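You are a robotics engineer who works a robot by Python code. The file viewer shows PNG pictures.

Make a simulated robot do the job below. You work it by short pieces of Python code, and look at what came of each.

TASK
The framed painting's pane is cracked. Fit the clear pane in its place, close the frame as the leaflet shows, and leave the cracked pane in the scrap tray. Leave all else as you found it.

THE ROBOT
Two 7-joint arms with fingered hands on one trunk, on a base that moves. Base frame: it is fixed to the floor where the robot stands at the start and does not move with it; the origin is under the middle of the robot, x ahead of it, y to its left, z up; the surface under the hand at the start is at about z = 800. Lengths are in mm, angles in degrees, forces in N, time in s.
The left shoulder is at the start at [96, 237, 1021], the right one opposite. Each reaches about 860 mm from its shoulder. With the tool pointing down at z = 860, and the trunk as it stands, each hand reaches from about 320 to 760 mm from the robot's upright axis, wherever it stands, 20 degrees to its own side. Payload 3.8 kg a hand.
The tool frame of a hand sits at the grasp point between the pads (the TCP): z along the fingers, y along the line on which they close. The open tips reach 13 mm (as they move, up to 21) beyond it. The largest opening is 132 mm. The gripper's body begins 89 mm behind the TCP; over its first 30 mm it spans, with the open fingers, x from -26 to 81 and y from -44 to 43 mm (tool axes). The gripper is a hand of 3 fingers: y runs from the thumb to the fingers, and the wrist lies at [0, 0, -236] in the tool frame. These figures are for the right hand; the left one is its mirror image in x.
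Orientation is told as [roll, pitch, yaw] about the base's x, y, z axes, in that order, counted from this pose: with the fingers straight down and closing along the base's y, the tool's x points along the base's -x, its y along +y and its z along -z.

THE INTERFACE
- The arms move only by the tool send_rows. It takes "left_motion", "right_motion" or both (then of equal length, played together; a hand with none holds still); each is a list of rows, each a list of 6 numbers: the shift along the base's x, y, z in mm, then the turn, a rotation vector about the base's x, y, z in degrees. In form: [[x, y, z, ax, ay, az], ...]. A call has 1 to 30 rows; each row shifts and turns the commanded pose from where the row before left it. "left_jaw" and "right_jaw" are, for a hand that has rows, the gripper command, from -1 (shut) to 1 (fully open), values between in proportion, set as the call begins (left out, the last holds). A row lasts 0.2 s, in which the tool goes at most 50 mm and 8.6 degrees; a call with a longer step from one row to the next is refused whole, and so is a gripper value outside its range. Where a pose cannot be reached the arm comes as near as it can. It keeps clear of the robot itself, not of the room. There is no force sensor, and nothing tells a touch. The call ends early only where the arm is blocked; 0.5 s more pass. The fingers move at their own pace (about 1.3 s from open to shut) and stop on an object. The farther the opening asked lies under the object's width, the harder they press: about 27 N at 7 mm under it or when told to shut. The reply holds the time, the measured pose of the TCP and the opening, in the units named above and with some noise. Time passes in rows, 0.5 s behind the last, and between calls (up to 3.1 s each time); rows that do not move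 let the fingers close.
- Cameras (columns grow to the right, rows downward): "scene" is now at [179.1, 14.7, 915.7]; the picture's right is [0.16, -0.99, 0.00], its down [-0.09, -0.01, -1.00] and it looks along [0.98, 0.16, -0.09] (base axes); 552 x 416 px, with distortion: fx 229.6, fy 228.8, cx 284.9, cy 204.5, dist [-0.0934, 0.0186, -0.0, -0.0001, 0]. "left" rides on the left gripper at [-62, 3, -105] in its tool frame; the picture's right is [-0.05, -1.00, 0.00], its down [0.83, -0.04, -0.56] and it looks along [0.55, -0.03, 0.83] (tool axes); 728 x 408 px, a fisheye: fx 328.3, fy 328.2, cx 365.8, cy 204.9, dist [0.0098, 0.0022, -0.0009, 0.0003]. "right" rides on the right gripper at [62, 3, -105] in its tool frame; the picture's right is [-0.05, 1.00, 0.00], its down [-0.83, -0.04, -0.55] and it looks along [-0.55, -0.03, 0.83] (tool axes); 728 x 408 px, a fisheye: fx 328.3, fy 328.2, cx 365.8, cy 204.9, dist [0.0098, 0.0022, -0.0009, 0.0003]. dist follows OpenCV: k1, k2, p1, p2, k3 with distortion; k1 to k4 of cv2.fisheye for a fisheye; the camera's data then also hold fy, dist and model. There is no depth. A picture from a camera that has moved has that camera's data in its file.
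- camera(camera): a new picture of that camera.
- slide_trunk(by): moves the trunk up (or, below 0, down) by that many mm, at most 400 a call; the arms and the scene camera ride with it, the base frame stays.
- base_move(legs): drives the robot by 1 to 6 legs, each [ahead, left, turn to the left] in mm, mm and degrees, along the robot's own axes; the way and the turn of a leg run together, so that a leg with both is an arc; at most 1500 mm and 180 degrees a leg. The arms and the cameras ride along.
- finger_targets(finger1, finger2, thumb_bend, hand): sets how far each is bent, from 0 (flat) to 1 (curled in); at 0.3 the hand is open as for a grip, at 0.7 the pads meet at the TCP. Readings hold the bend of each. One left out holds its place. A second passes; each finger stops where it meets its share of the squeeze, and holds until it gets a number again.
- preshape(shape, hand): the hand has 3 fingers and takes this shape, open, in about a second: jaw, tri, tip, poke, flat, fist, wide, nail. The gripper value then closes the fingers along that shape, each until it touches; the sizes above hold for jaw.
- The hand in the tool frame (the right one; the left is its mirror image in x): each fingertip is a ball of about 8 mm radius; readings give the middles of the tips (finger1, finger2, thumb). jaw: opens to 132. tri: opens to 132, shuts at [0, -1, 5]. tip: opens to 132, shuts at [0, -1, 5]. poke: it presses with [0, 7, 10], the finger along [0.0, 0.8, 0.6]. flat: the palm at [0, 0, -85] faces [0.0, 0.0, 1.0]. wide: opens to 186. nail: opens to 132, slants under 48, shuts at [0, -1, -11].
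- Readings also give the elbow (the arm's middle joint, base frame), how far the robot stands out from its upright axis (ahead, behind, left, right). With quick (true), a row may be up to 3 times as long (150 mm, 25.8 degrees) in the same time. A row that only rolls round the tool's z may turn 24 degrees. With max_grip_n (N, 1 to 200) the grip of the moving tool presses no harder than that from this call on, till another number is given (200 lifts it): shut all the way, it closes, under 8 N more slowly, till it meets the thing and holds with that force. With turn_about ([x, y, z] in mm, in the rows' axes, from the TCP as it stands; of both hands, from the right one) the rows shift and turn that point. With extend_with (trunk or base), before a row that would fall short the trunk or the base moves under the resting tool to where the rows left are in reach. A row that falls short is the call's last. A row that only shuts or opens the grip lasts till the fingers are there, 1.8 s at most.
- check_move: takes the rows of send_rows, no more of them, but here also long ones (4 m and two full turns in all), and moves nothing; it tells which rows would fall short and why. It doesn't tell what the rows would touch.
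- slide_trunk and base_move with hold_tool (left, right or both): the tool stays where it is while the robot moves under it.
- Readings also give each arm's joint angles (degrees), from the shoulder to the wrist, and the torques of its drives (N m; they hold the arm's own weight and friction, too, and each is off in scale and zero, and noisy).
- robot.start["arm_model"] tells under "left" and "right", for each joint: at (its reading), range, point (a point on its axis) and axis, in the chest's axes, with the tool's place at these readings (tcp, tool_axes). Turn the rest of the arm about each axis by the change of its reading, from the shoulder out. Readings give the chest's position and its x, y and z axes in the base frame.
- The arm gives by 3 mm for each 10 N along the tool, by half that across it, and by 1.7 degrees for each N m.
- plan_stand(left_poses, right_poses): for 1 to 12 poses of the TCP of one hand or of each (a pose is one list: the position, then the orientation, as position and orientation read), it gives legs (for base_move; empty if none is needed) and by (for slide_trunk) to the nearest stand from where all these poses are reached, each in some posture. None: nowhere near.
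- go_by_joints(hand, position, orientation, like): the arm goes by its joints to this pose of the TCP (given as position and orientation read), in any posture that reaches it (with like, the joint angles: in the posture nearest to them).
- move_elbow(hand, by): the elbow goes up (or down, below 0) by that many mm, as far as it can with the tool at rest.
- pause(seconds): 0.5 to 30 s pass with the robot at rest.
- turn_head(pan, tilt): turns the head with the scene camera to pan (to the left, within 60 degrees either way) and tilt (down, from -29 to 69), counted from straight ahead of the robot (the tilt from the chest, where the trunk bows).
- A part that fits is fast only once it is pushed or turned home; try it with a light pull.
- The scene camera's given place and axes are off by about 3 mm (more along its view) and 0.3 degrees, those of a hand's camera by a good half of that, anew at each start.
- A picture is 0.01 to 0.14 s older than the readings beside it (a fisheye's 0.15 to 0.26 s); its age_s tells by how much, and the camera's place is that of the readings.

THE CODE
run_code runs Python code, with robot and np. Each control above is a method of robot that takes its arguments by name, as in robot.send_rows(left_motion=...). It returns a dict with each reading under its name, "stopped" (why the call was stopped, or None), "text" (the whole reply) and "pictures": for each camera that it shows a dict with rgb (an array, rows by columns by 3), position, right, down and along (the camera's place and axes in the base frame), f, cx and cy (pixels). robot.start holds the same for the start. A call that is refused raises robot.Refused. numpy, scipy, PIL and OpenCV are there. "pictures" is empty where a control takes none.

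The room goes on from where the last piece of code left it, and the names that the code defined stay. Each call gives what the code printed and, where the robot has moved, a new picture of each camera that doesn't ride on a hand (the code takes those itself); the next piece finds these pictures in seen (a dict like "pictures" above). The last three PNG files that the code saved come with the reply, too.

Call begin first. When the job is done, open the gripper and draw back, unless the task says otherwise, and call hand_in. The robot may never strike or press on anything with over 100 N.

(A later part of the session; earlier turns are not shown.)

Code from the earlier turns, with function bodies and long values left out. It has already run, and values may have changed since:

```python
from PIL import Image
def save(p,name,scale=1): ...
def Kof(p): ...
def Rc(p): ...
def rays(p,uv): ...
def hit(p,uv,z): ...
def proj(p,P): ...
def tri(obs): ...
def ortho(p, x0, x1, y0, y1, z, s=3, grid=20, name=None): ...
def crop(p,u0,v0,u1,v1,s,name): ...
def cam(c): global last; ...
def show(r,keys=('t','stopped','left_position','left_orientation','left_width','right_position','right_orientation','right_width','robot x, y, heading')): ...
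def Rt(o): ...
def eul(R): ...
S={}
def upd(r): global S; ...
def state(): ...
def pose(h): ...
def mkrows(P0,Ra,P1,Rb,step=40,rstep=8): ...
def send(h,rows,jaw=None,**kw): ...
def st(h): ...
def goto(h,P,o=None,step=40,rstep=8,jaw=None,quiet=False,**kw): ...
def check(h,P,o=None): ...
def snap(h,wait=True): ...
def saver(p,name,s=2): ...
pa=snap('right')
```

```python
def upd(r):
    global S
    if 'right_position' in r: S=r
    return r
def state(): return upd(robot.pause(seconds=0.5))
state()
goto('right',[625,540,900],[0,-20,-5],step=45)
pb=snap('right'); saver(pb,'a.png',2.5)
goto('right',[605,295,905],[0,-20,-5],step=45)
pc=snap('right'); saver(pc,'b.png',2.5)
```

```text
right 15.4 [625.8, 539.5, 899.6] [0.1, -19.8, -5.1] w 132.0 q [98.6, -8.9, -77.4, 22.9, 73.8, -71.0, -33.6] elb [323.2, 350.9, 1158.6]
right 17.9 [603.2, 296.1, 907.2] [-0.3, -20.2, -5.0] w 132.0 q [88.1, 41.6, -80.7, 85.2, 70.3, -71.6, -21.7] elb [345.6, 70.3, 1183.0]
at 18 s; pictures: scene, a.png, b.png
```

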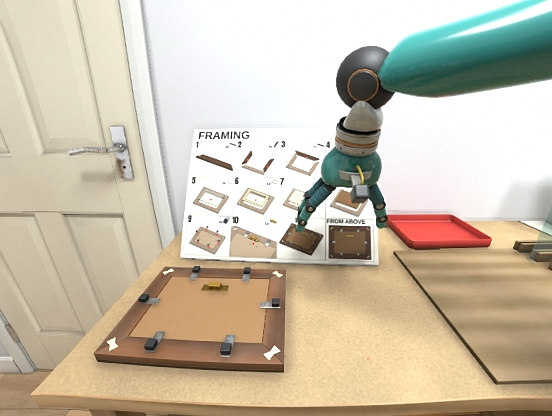

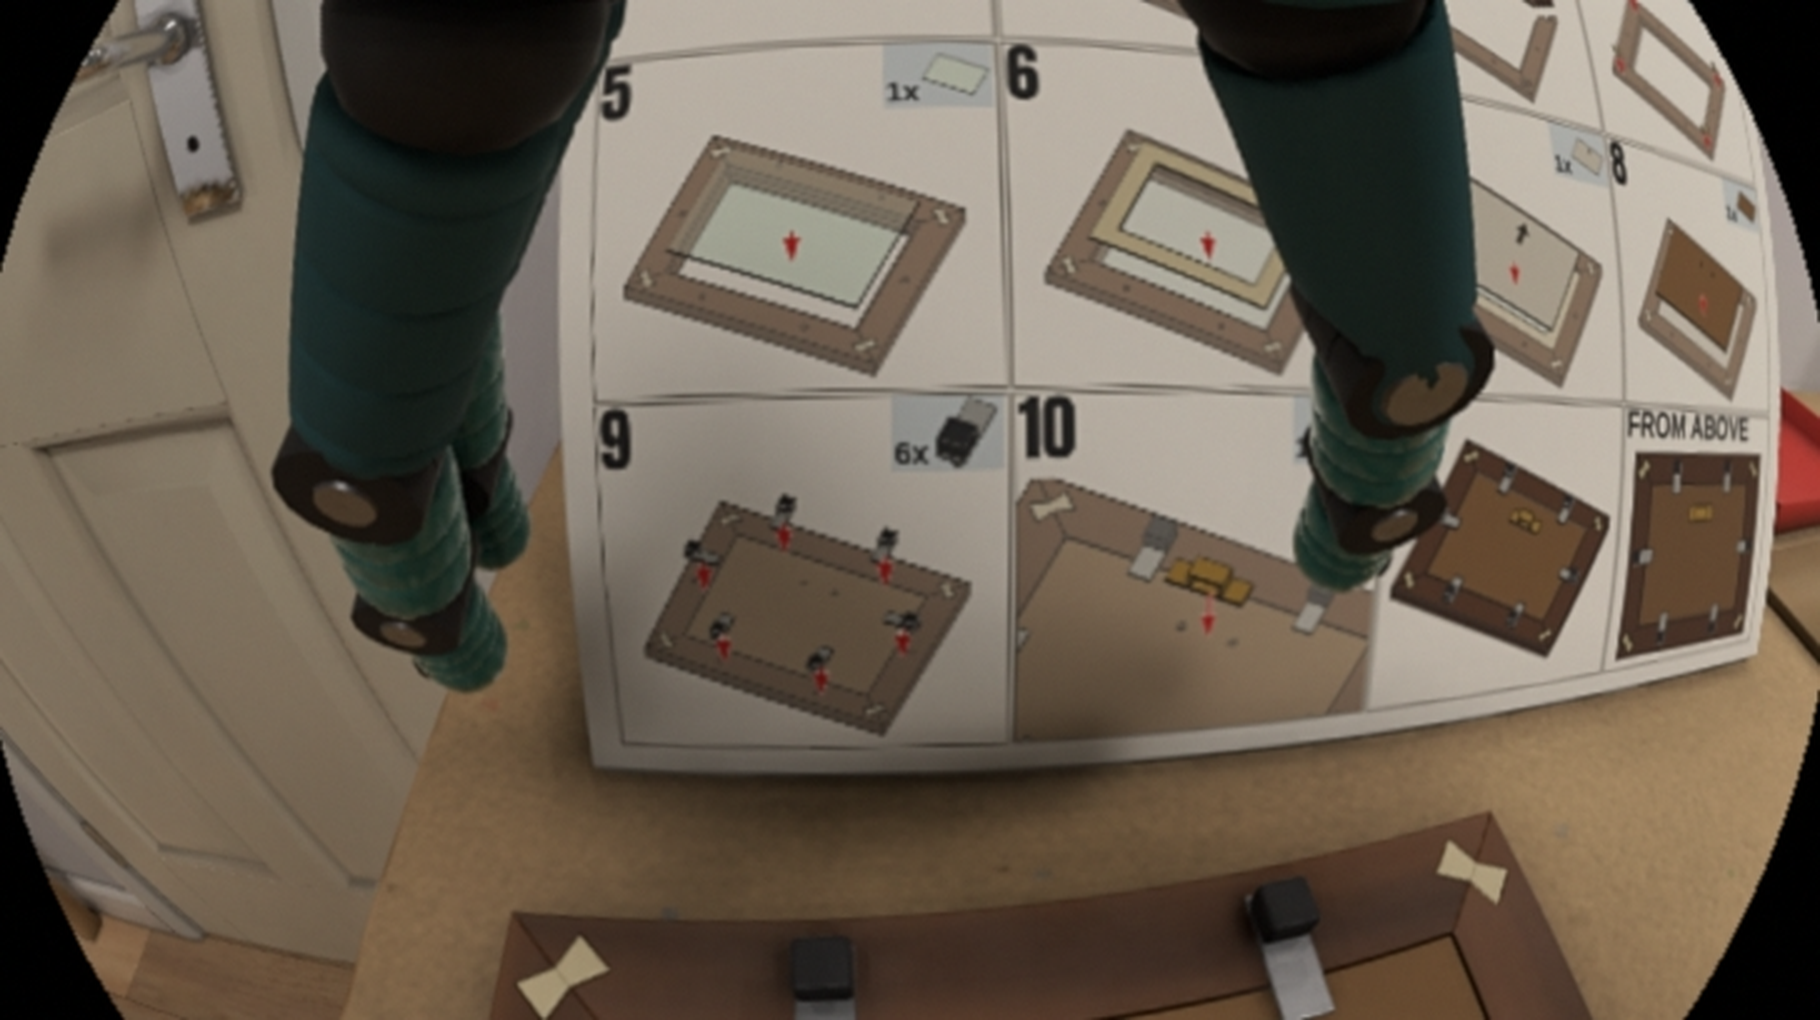

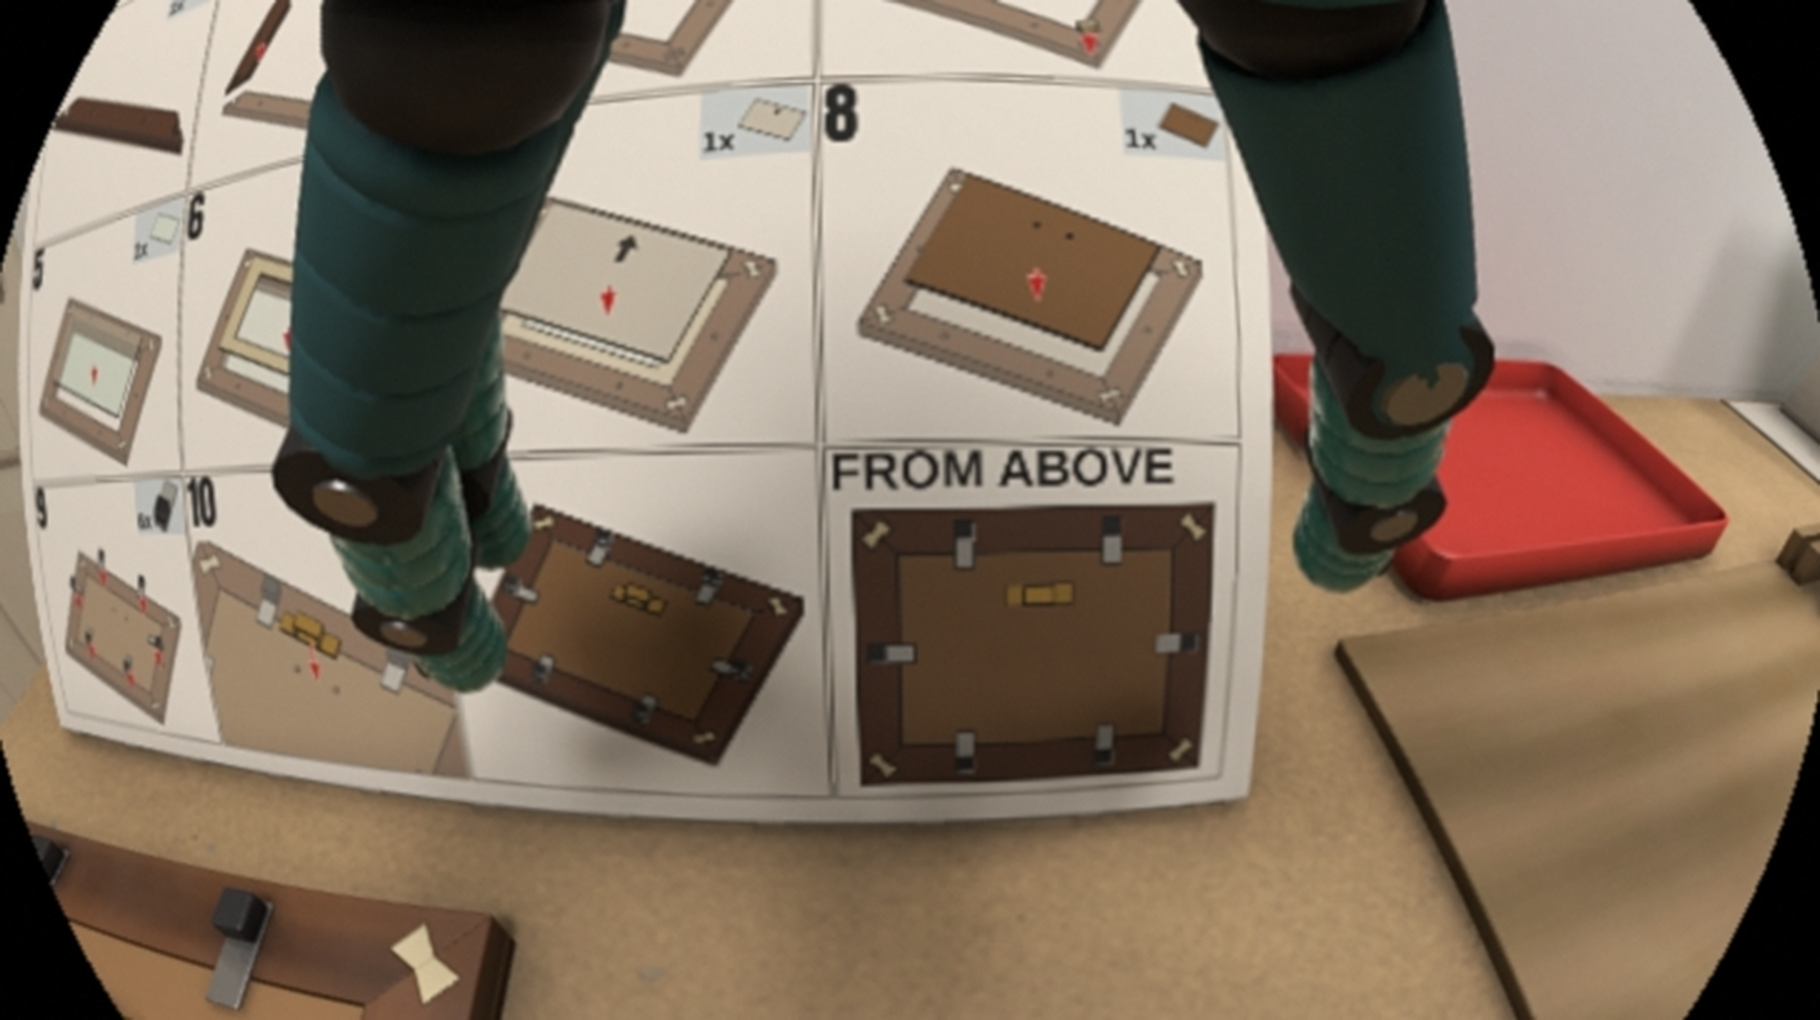

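```python
goto('right',[520,400,980],[0,0,-4],step=45)
r=upd(robot.slide_trunk(by=-80)); show(r); print(r['chest position'],r['chest axes'])
goto('right',[470,520,920],[0,0,-4],step=45)
f1=snap('right'); saver(f1,'a.png',2.5)
ortho(f1,390,640,380,670,819,s=4,grid=20,name='b.png')
```

```text
right 19.7 [520.6, 401.0, 976.0] [0.3, 0.0, -4.0] w 132.0 q [96.9, 30.1, -74.4, 77.7, 93.1, -89.2, -21.7] elb [363.7, 144.9, 1212.2]
{'t': 21.2, 'stopped': None, 'left_position': [371.8, 704.6, 1082.3], 'left_orientation': [-0.1, -0.3, -3.0], 'left_width': 132.0, 'right_position': [521.0, 398.2, 900.4], 'right_orientation': [0.2, 0.1, -4.1], 'right_width': 132.0, 'robot x, y, heading': [28.9, 428.6, -3.5]}
[64.5, 425.5, 1101.5] [[0.9136, -0.0493, -0.4035], [0.0539, 0.9985, 0.0], [0.4029, -0.0218, 0.915]]
right 22.3 [470.7, 520.2, 918.3] [-0.2, 0.0, -4.0] w 132.0 q [111.5, 18.0, -62.8, 84.2, 85.8, -101.2, -0.1] elb [421.5, 227.0, 1100.1]
at 23 s; pictures: scene, a.png, b.png
```

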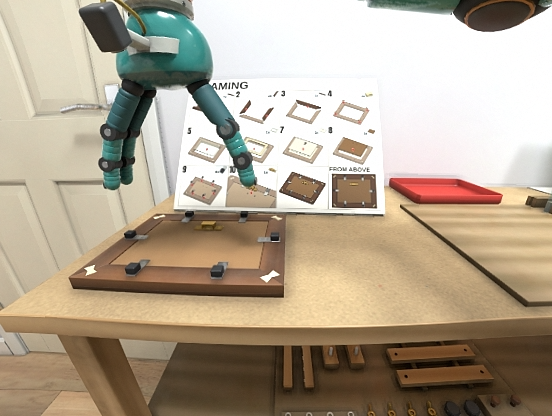

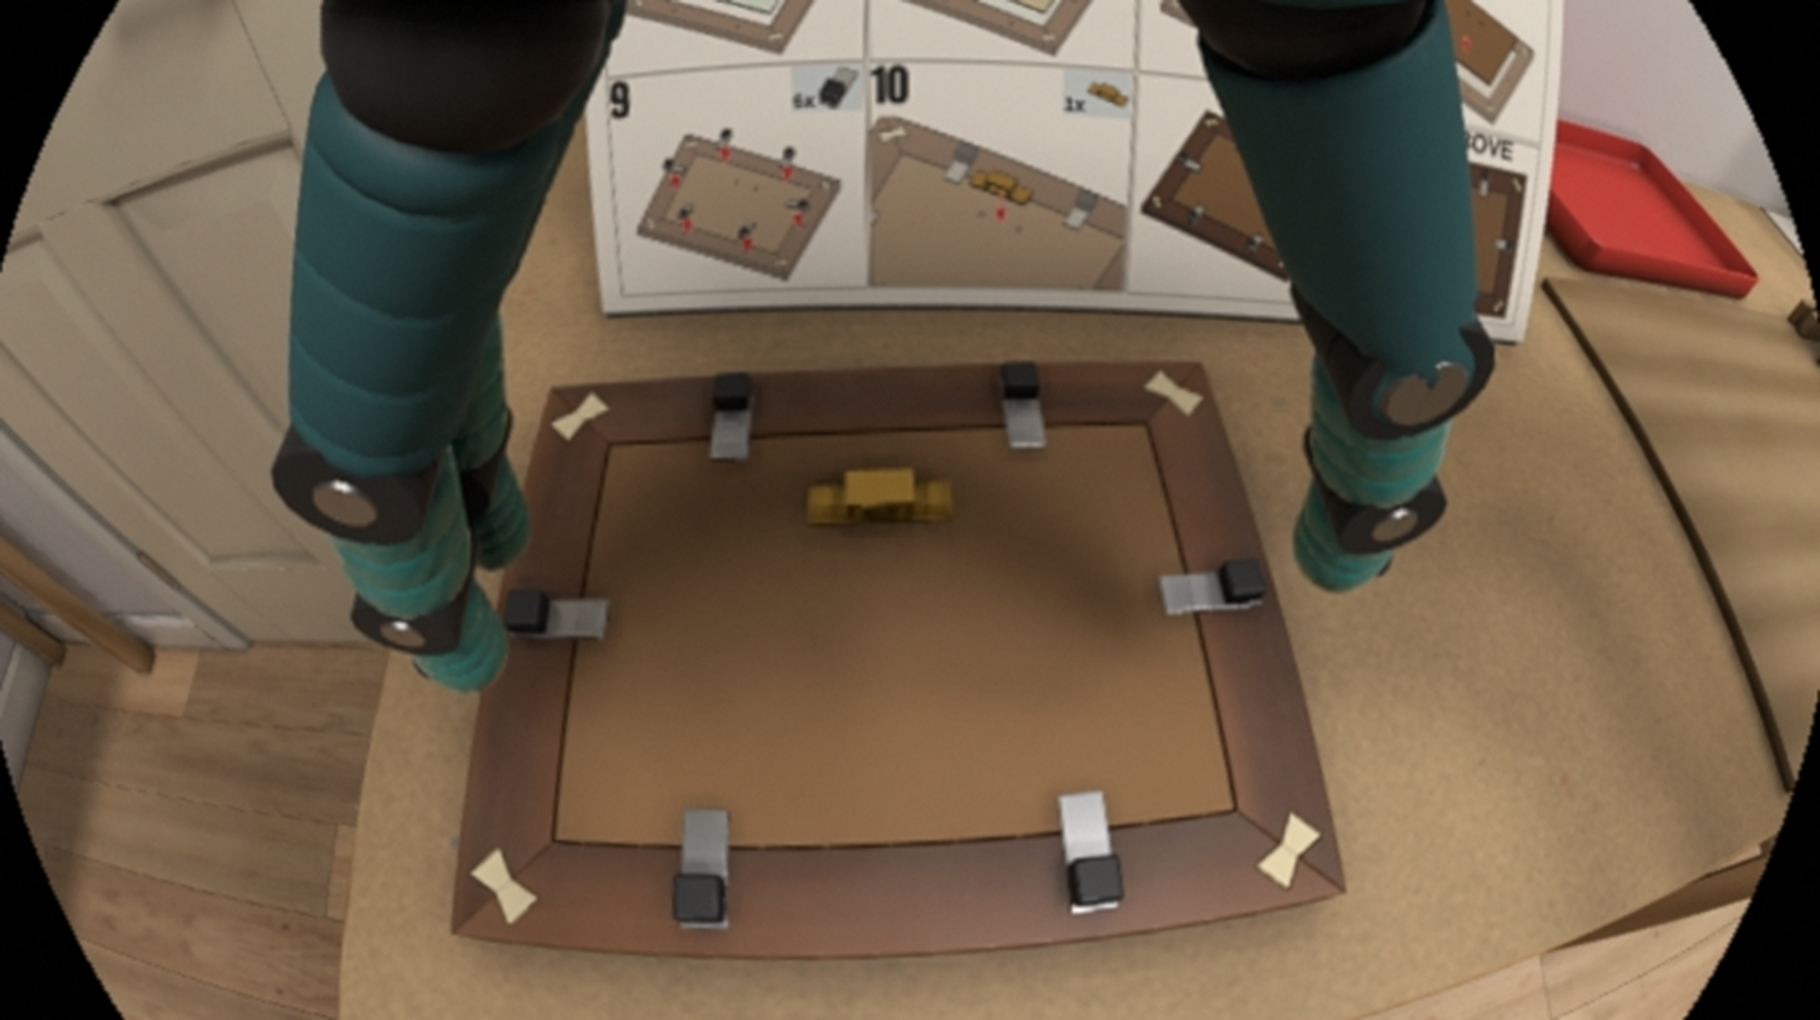

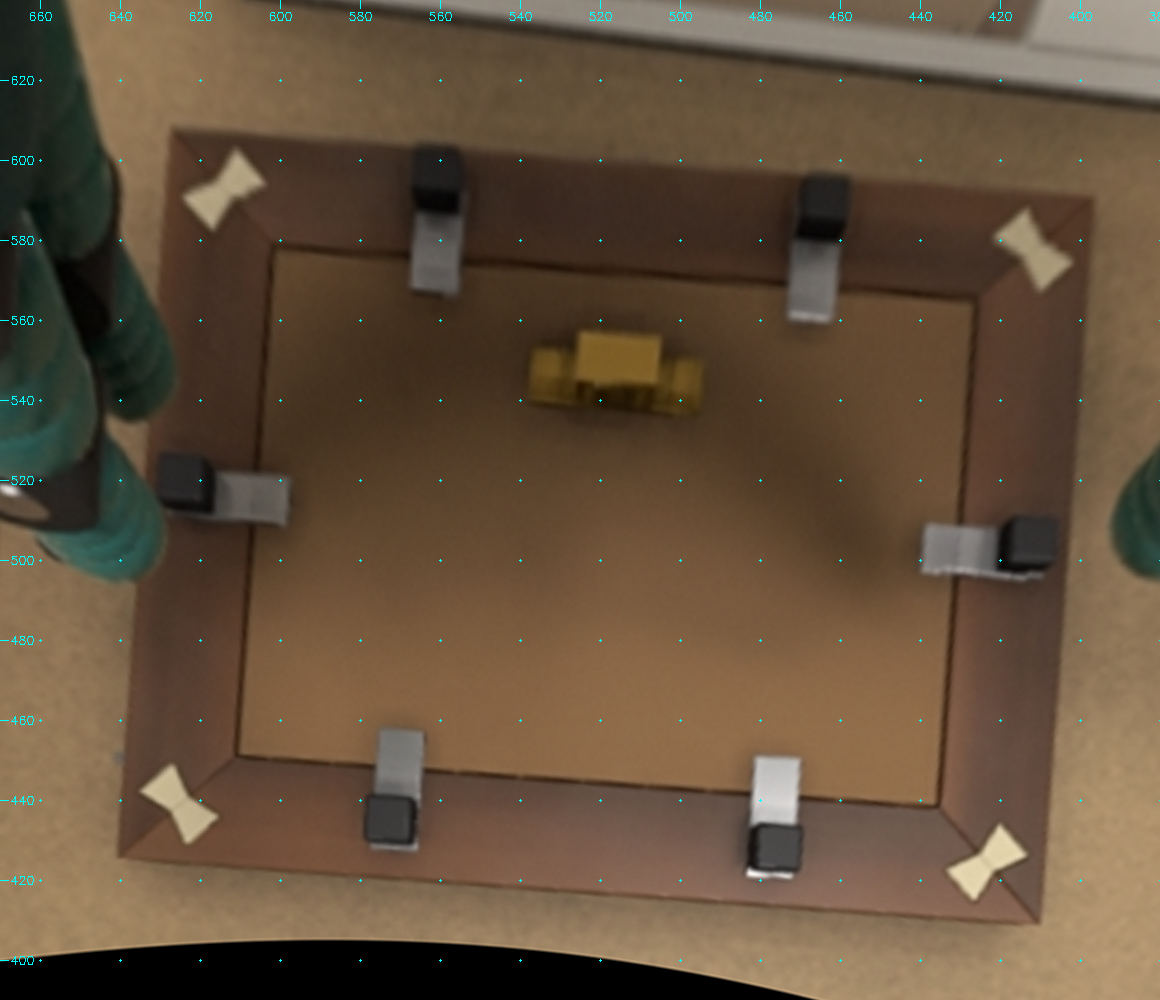

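```python
goto('right',[400,470,880],[0,-15,-4],step=45)
f2=snap('right'); saver(f2,'a.png',2.5)
goto('right',[530,470,880],[0,10,-4],step=45)
f3=snap('right'); saver(f3,'b.png',2.5)
goto('right',[480,400,920],[0,0,-4],step=45)
for sh in ['tri','tip','nail','poke']:
    r=upd(robot.preshape(shape=sh,hand='right')); print(sh,r['right_fingertips'],r['right_bend'],r['right_width'])
    if sh!='poke':
        for j in [-0.5,-0.8,-1]:
            r=send('right',[[0]*6],jaw=j); print('  ',j,r['right_fingertips'],r['right_bend'],r['right_width'])
        if sh=='tip': ptip=snap('right')
        if sh=='nail': pnail=snap('right')
Image.fromarray(np.vstack([ptip['rgb'][::-1,::-1],pnail['rgb'][::-1,::-1]])).resize((1456,1632)).save('c.png')
```

```text
right 24.0 [399.0, 469.3, 879.4] [0.2, -15.2, -4.0] w 132.0 q [110.4, 25.7, -72.8, 117.7, 75.0, -98.2, 25.0] elb [423.4, 186.2, 1100.5]
right 25.7 [528.6, 472.1, 884.0] [-0.1, 10.3, -4.1] w 132.0 q [109.3, 21.0, -66.2, 67.3, 92.8, -99.1, -19.3] elb [424.2, 209.6, 1089.7]
right 27.3 [483.7, 399.5, 916.6] [-0.2, 0.0, -4.0] w 132.0 q [107.7, 38.9, -64.6, 101.0, 91.0, -98.3, -3.8] elb [415.7, 112.5, 1110.0]
tri [[11.9, 75.4, 5.1], [-11.7, 73.5, 4.4], [-0.7, -75.0, 4.3]] [0.3, 0.3, 0.3] 132.0
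   -0.5 [[11.9, 20.7, 4.3], [-12.1, 20.4, 3.8], [-0.2, -22.3, 4.4]] [0.62, 0.62, 0.61] 29.6
   -0.8 [[12.3, 14.2, 5.4], [-12.0, 14.5, 4.3], [-0.4, -13.8, 3.9]] [0.67, 0.67, 0.66] 13.3
   -1 [[12.8, 4.1, 4.0], [-12.2, 3.4, 4.0], [-0.4, -3.5, 3.9]] [0.72, 0.72, 0.7] 0.0
tip [[12.0, 67.1, 8.0], [-12.2, 67.0, 7.5], [-0.5, -69.6, 6.3]] [0.34, 0.34, 0.32] 132.2
   -0.5 [[11.7, 24.2, 5.1], [-12.2, 24.6, 5.4], [-0.8, -25.4, 4.2]] [0.6, 0.6, 0.6] 32.7
   -0.8 [[11.7, 13.0, 4.4], [-11.3, 13.1, 5.2], [-0.4, -12.6, 3.0]] [0.67, 0.67, 0.67] 11.2
   -1 [[12.6, 3.5, 4.3], [-11.6, 2.7, 3.3], [-0.4, -1.6, 1.9]] [0.72, 0.72, 0.71] 0.0
nail [[12.1, 69.5, 6.4], [-12.0, 68.9, 7.2], [0.1, -68.5, 6.2]] [0.33, 0.33, 0.33] 122.2
   -0.5 [[12.9, 24.1, -9.5], [-11.9, 23.9, -10.0], [0.1, -25.0, -11.6]] [0.65, 0.65, 0.49] 32.4
   -0.8 [[12.3, 14.2, -11.4], [-12.2, 14.2, -10.3], [1.2, -15.2, -11.8]] [0.72, 0.72, 0.56] 12.2
   -1 [[12.1, 3.2, -13.5], [-11.5, 3.2, -13.1], [0.1, -4.1, -13.9]] [0.77, 0.77, 0.89] 0.2
poke [[12.6, 13.9, -17.5], [-11.9, 13.5, -18.1], [-0.7, 27.3, -12.4]] [0.73, 0.73, 1.0] 0.2
at 49 s; pictures: scene, a.png, b.png, c.png
```

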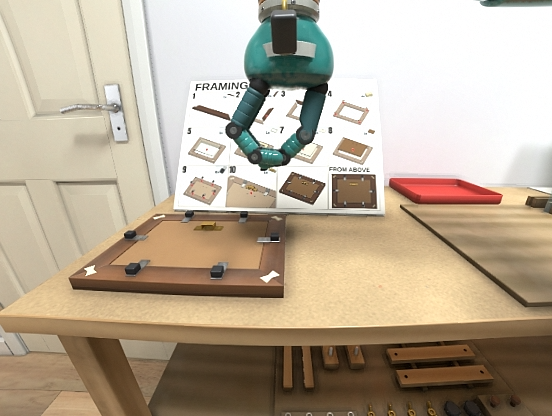

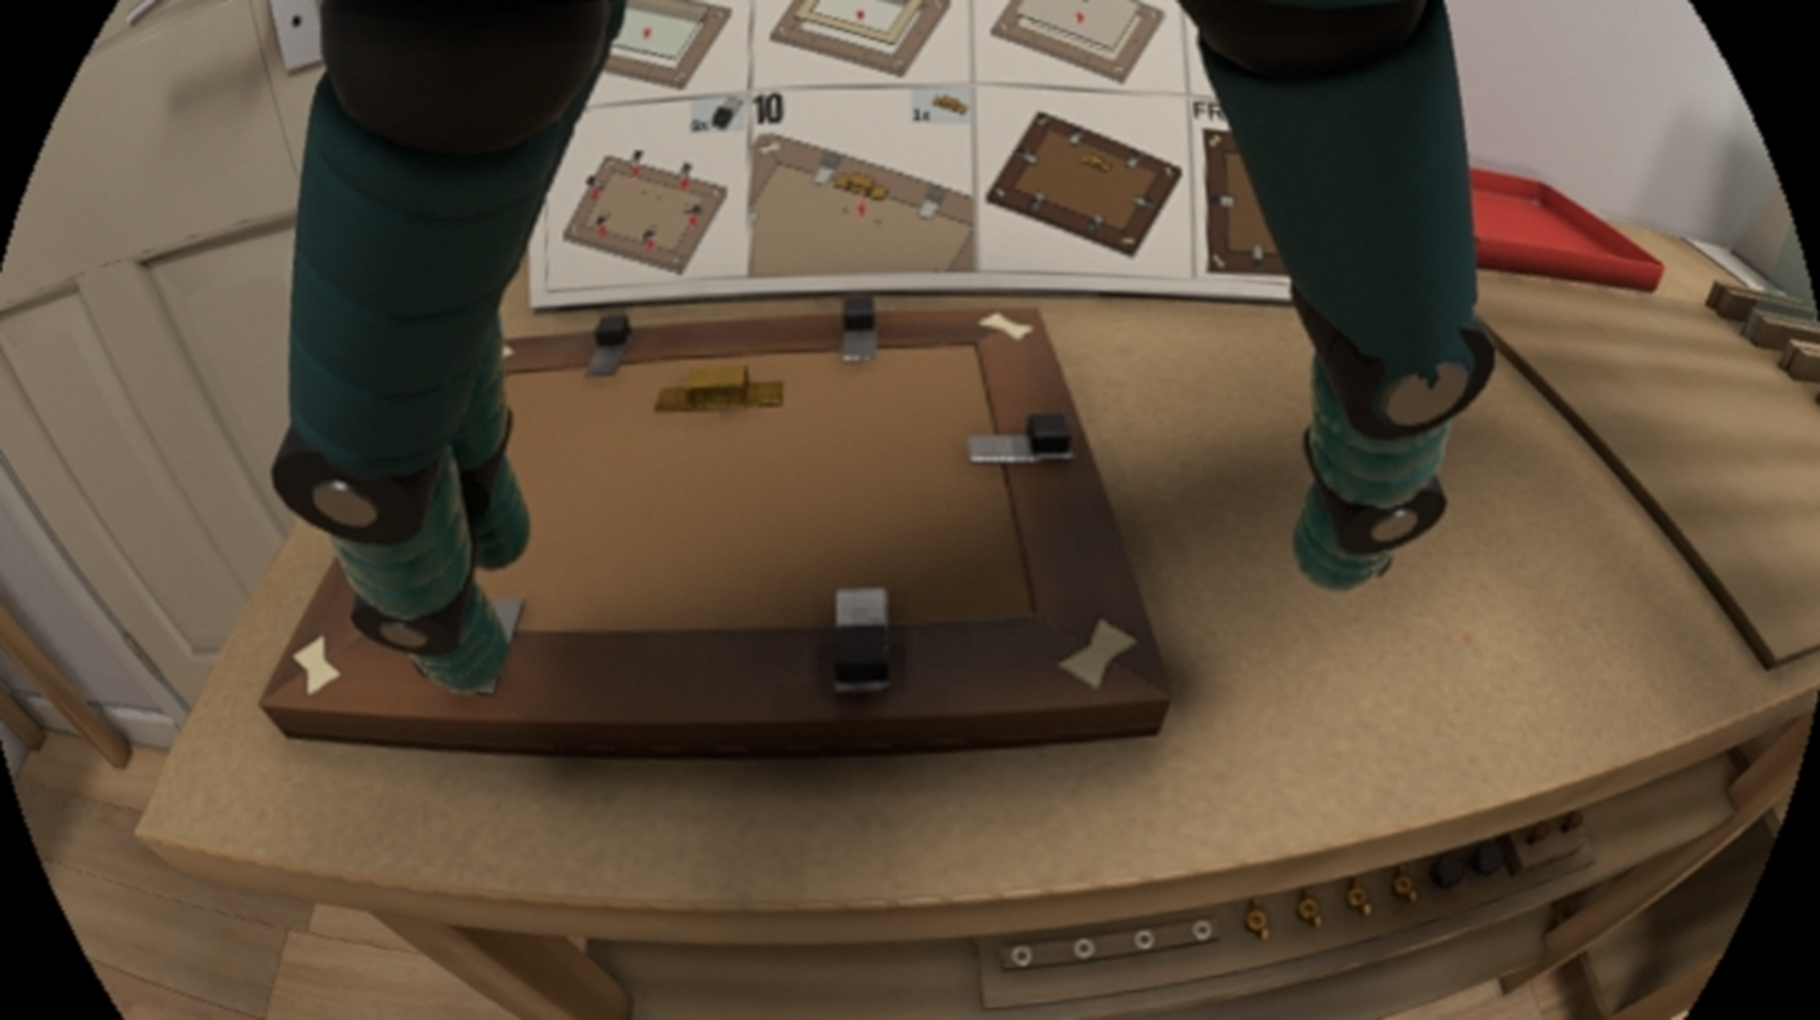

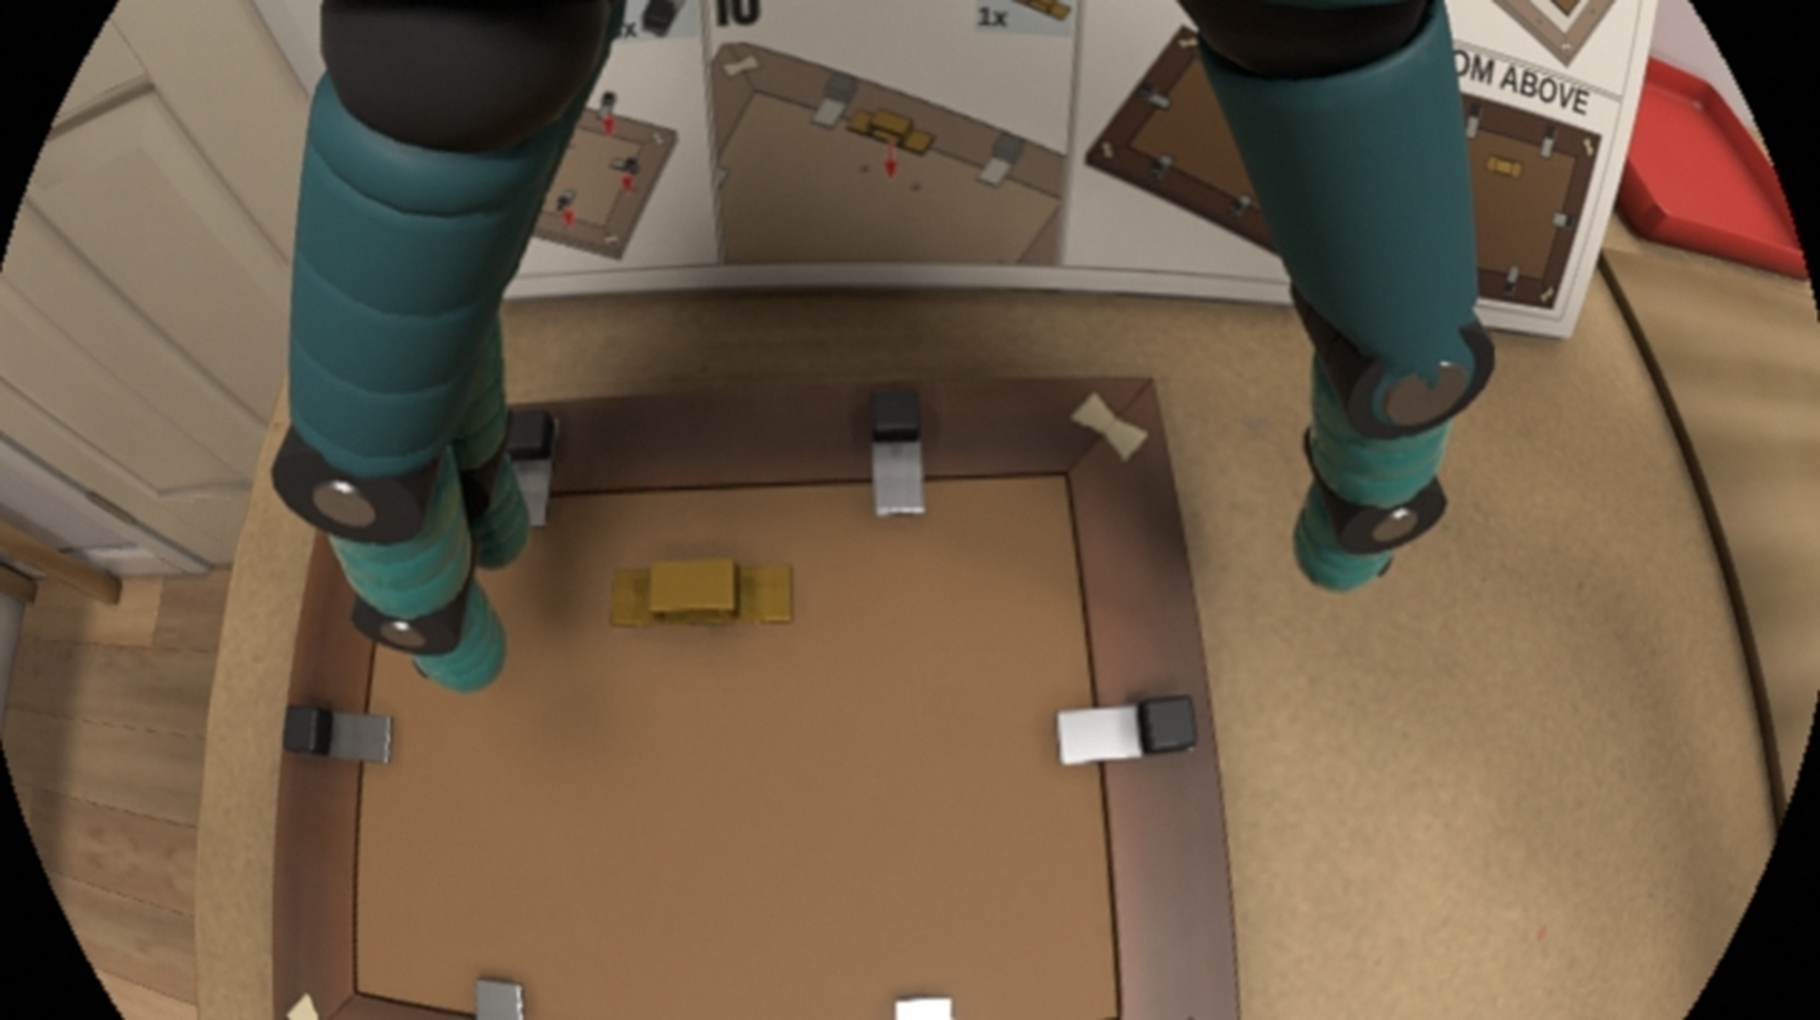

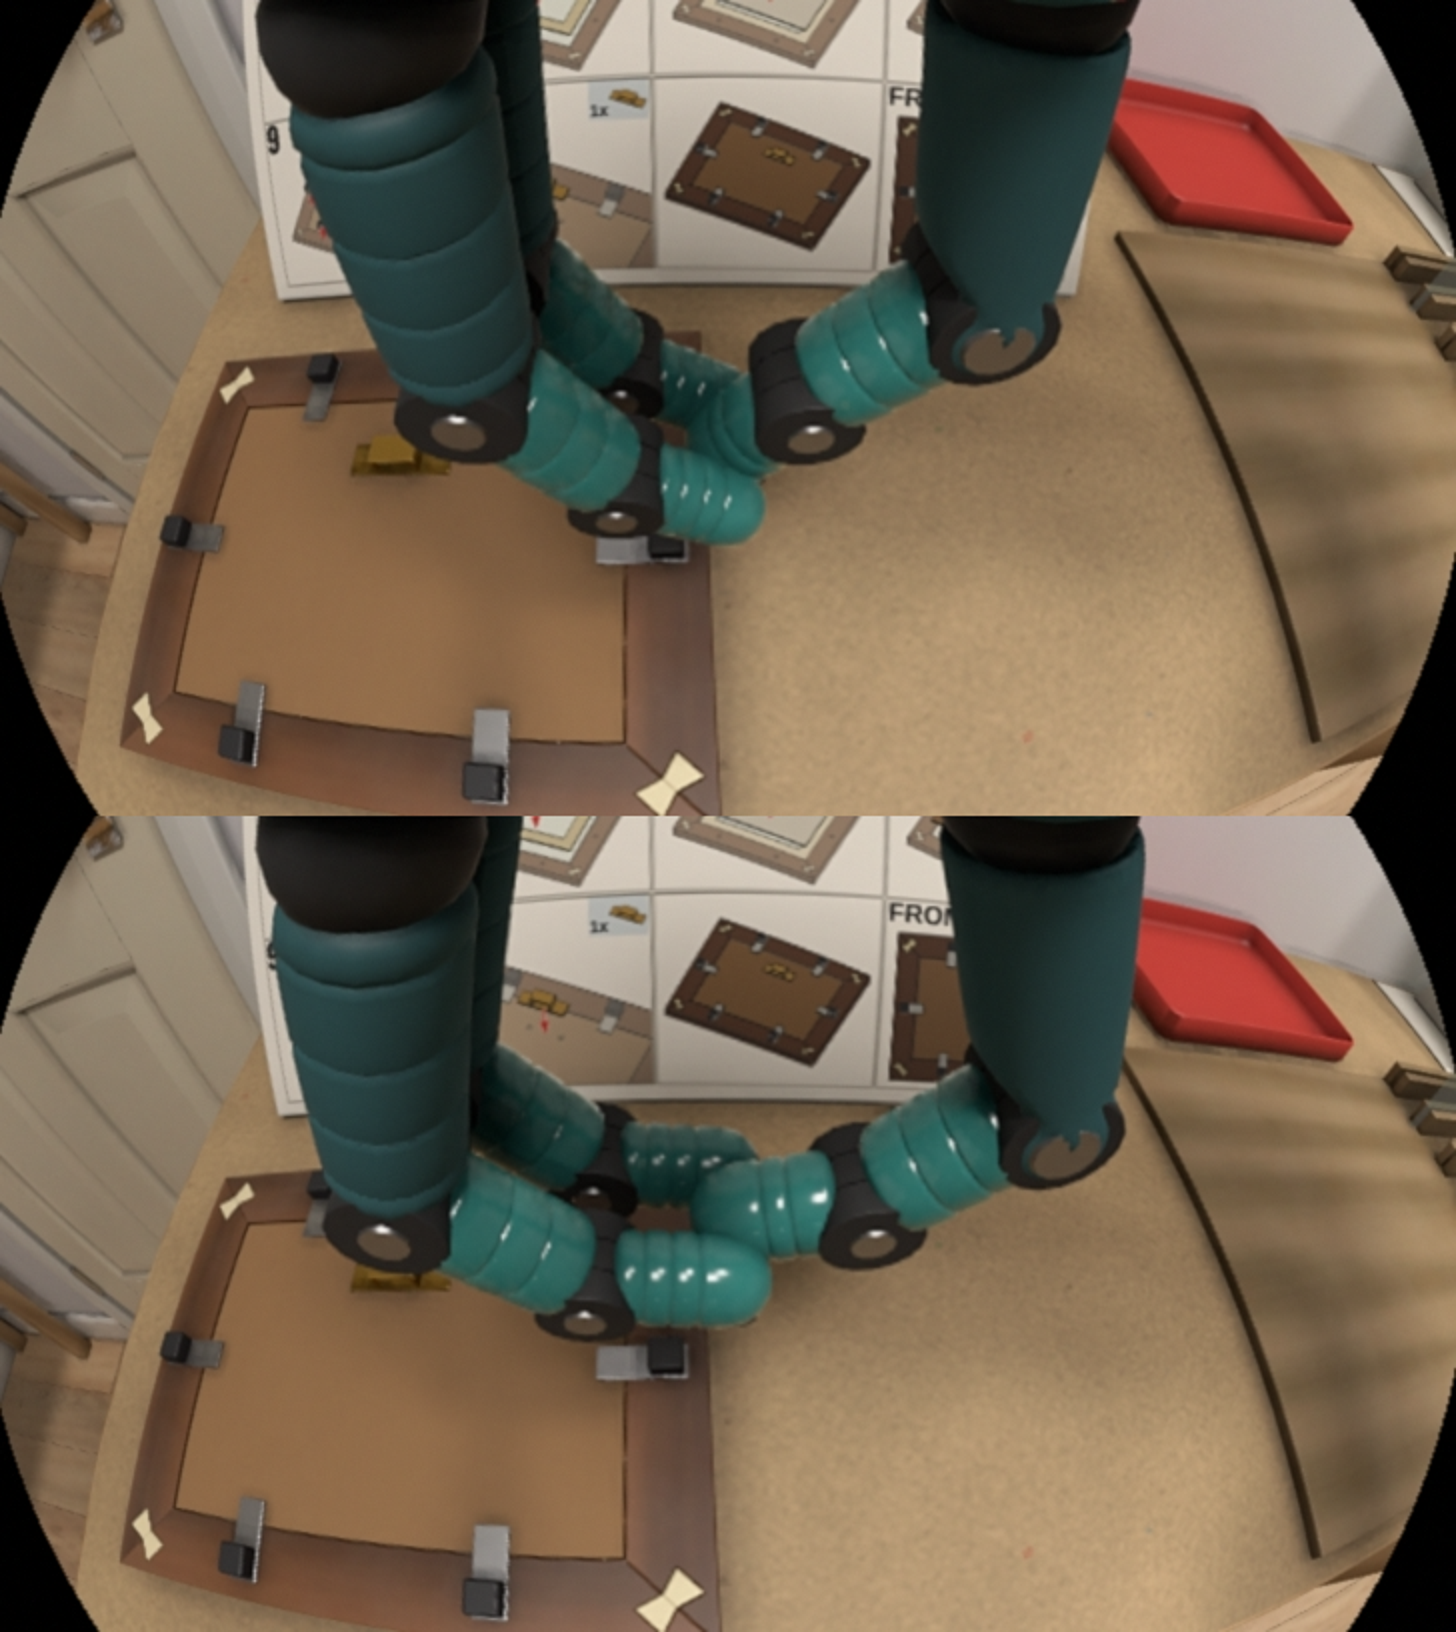

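```python
def D(U,V,s=2.5): return np.array([727-((U+.5)/s-.5),407-((V+.5)/s-.5)])
def T(nm,*obs):
    X,e=tri([(p,D(*uv)) for p,uv in obs]); print(nm,np.round(X,1),e); return X
T('outer far right',(f1,(1202,362)),(f2,(1040,309)),(f3,(1154,378)))
T('inner far right',(f1,(1147,423)),(f2,(977,345)),(f3,(1068,473)))
T('outer near right',(f1,(1346,891)),(f2,(1170,697)))
T('inner near right',(f1,(1236,810)),(f2,(1036,615)))
T('outer near left',(f1,(452,934)),(f2,(261,704)))
T('inner near left',(f1,(554,841)),(f3,(355,994)))
T('key far right',(f1,(1174,393)),(f2,(1005,325)),(f3,(1110,427)))
T('key near right',(f1,(1289,850)),(f2,(1098,653)))
T('key near left',(f1,(503,886)),(f2,(317,664)))
T('knob R top',(f1,(1243,577)),(f2,(1050,424)),(f3,(1170,720)))
T('knob FR top',(f1,(1020,376)),(f2,(859,306)),(f3,(896,410)))
T('knob NR top',(f1,(1096,877)),(f2,(861,641)))
T('hanger top',(f1,(880,487)),(f2,(717,375)),(f3,(692,585)))
T('hanger base near right',(f1,(952,519)),(f2,(783,402)),(f3,(792,622)))
T('tongue R end near',(f1,(1164,612)),(f2,(970,460)),(f3,(1061,762)))
print(hit(f2,[D(1160,735),D(287,738)],800))
r=upd(robot.preshape(shape='jaw',hand='right'))
```

```text
outer far right [594.6 393.1 815.1] [array([-0.1,  0.4]), array([ 0.7, -0.4]), array([-1.1, -0.1])]
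inner far right [568.5 423.6 815.5] [array([0. , 0.7]), array([ 0.6, -0.4]), array([-1. , -0.5])]
outer near right [409.2 408.2 816.5] [array([-0.3,  0.1]), array([ 0.3, -0.2])]
inner near right [438.8 433.5 816. ] [array([-0.8,  0.4]), array([ 0.8, -0.5])]
outer near left [425.7 641.  817.2] [array([-0.2,  0.1]), array([ 0.2, -0.1])]
inner near left [451.9 612.1 816.8] [array([0.9, 0.7]), array([-1. , -0.7])]
key far right [579.4 410.5 817.2] [array([0.1, 0.7]), array([ 0.3, -0.4]), array([-0.7, -0.6])]
key near right [424.6 421.6 816.4] [array([-0.6,  0.3]), array([ 0.7, -0.4])]
key near left [439.2 625.7 817.5] [array([-0.2,  0.1]), array([ 0.2, -0.1])]
knob R top [502.9 414.9 825.1] [array([-0.6,  1.3]), array([ 1.3, -1.1]), array([-1.2, -0.6])]
knob FR top [584.8 465.3 826.2] [array([-0.4,  1.4]), array([ 0.8, -0.7]), array([-0.6, -0.9])]
knob NR top [428.3 476.7 825.9] [array([-1.1,  0.6]), array([ 1.2, -0.6])]
hanger top [546.3 515.5 825.5] [array([-0. ,  0.9]), array([ 0.8, -0.3]), array([-1.2, -0.7])]
hanger base near right [537.9 494.5 817.5] [array([-0.8,  1.2]), array([ 1.3, -0.7]), array([-0.8, -0.5])]
tongue R end near [498.7 439.3 817.7] [array([-0.5,  0.9]), array([ 0.8, -0.6]), array([-0.5, -0.4])]
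[[409.40670351 406.45255969 800.        ]
 [426.59159296 643.32552385 800.        ]]
at 50 s; pictures: scene
```

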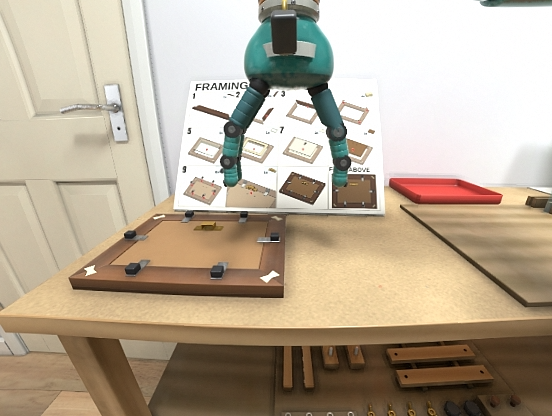

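```python
goto('right',[480,330,960],[0,0,-4],step=45,jaw=1)
r=upd(robot.base_move(legs=[[0,110,0]])); show(r)
r=upd(robot.turn_head(pan=0,tilt=25))
check('left',[470,680,940],[0,0,86])
```

```text
right 50.5 [479.7, 329.4, 959.3] [-0.1, 0.0, -3.9] w 131.1 q [107.3, 50.6, -59.2, 107.1, 96.5, -102.2, -8.0] elb [390.7, 50.8, 1130.6]
{'t': 51.9, 'stopped': None, 'left_position': [379.7, 818.5, 1080.1], 'left_orientation': [-0.2, -0.1, -3.0], 'left_width': 132.0, 'right_position': [487.3, 443.5, 960.0], 'right_orientation': [-0.4, 0.0, -4.0], 'right_width': 131.1, 'robot x, y, heading': [39.6, 539.9, -3.3]}
every row is in reach
left fingertips at the last pose, as now bent (base frame): [[397.0, 698.0, 935.0], [396.0, 674.0, 935.0], [545.0, 676.0, 936.0]]
at 53 s; pictures: scene
```

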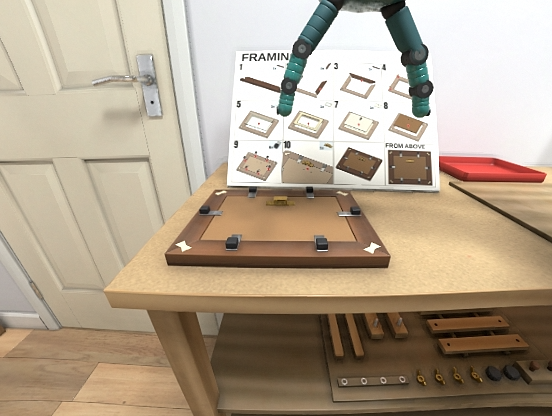

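```python
goto('left',[490,660,930],[0,0,86],step=45)
goto('right',[500,400,900],[0,0,86],step=45)
l1=snap('left'); r1=snap('right',False)
ortho(l1,390,640,380,670,816,s=3,grid=20,name='a.png')
ortho(r1,390,640,380,670,816,s=3,grid=20,name='b.png')
Image.fromarray(np.vstack([l1['rgb'][::-1,::-1],r1['rgb'][::-1,::-1]])).resize((1456,1632)).save('c.png')
```

```text
left 55.9 [489.2, 660.7, 927.6] [0.0, -0.3, 86.0] w 132.0 q [99.3, 62.8, -58.9, 115.6, -84.9, 98.4, 74.8] elb [403.4, 942.0, 1122.5]
right 58.7 [501.4, 400.4, 901.0] [0.0, 0.1, 86.1] w 131.1 q [99.7, 55.5, -62.0, 108.3, 90.7, -96.8, -104.5] elb [380.2, 126.8, 1103.3]
at 59 s; pictures: scene, a.png, b.png, c.png
```

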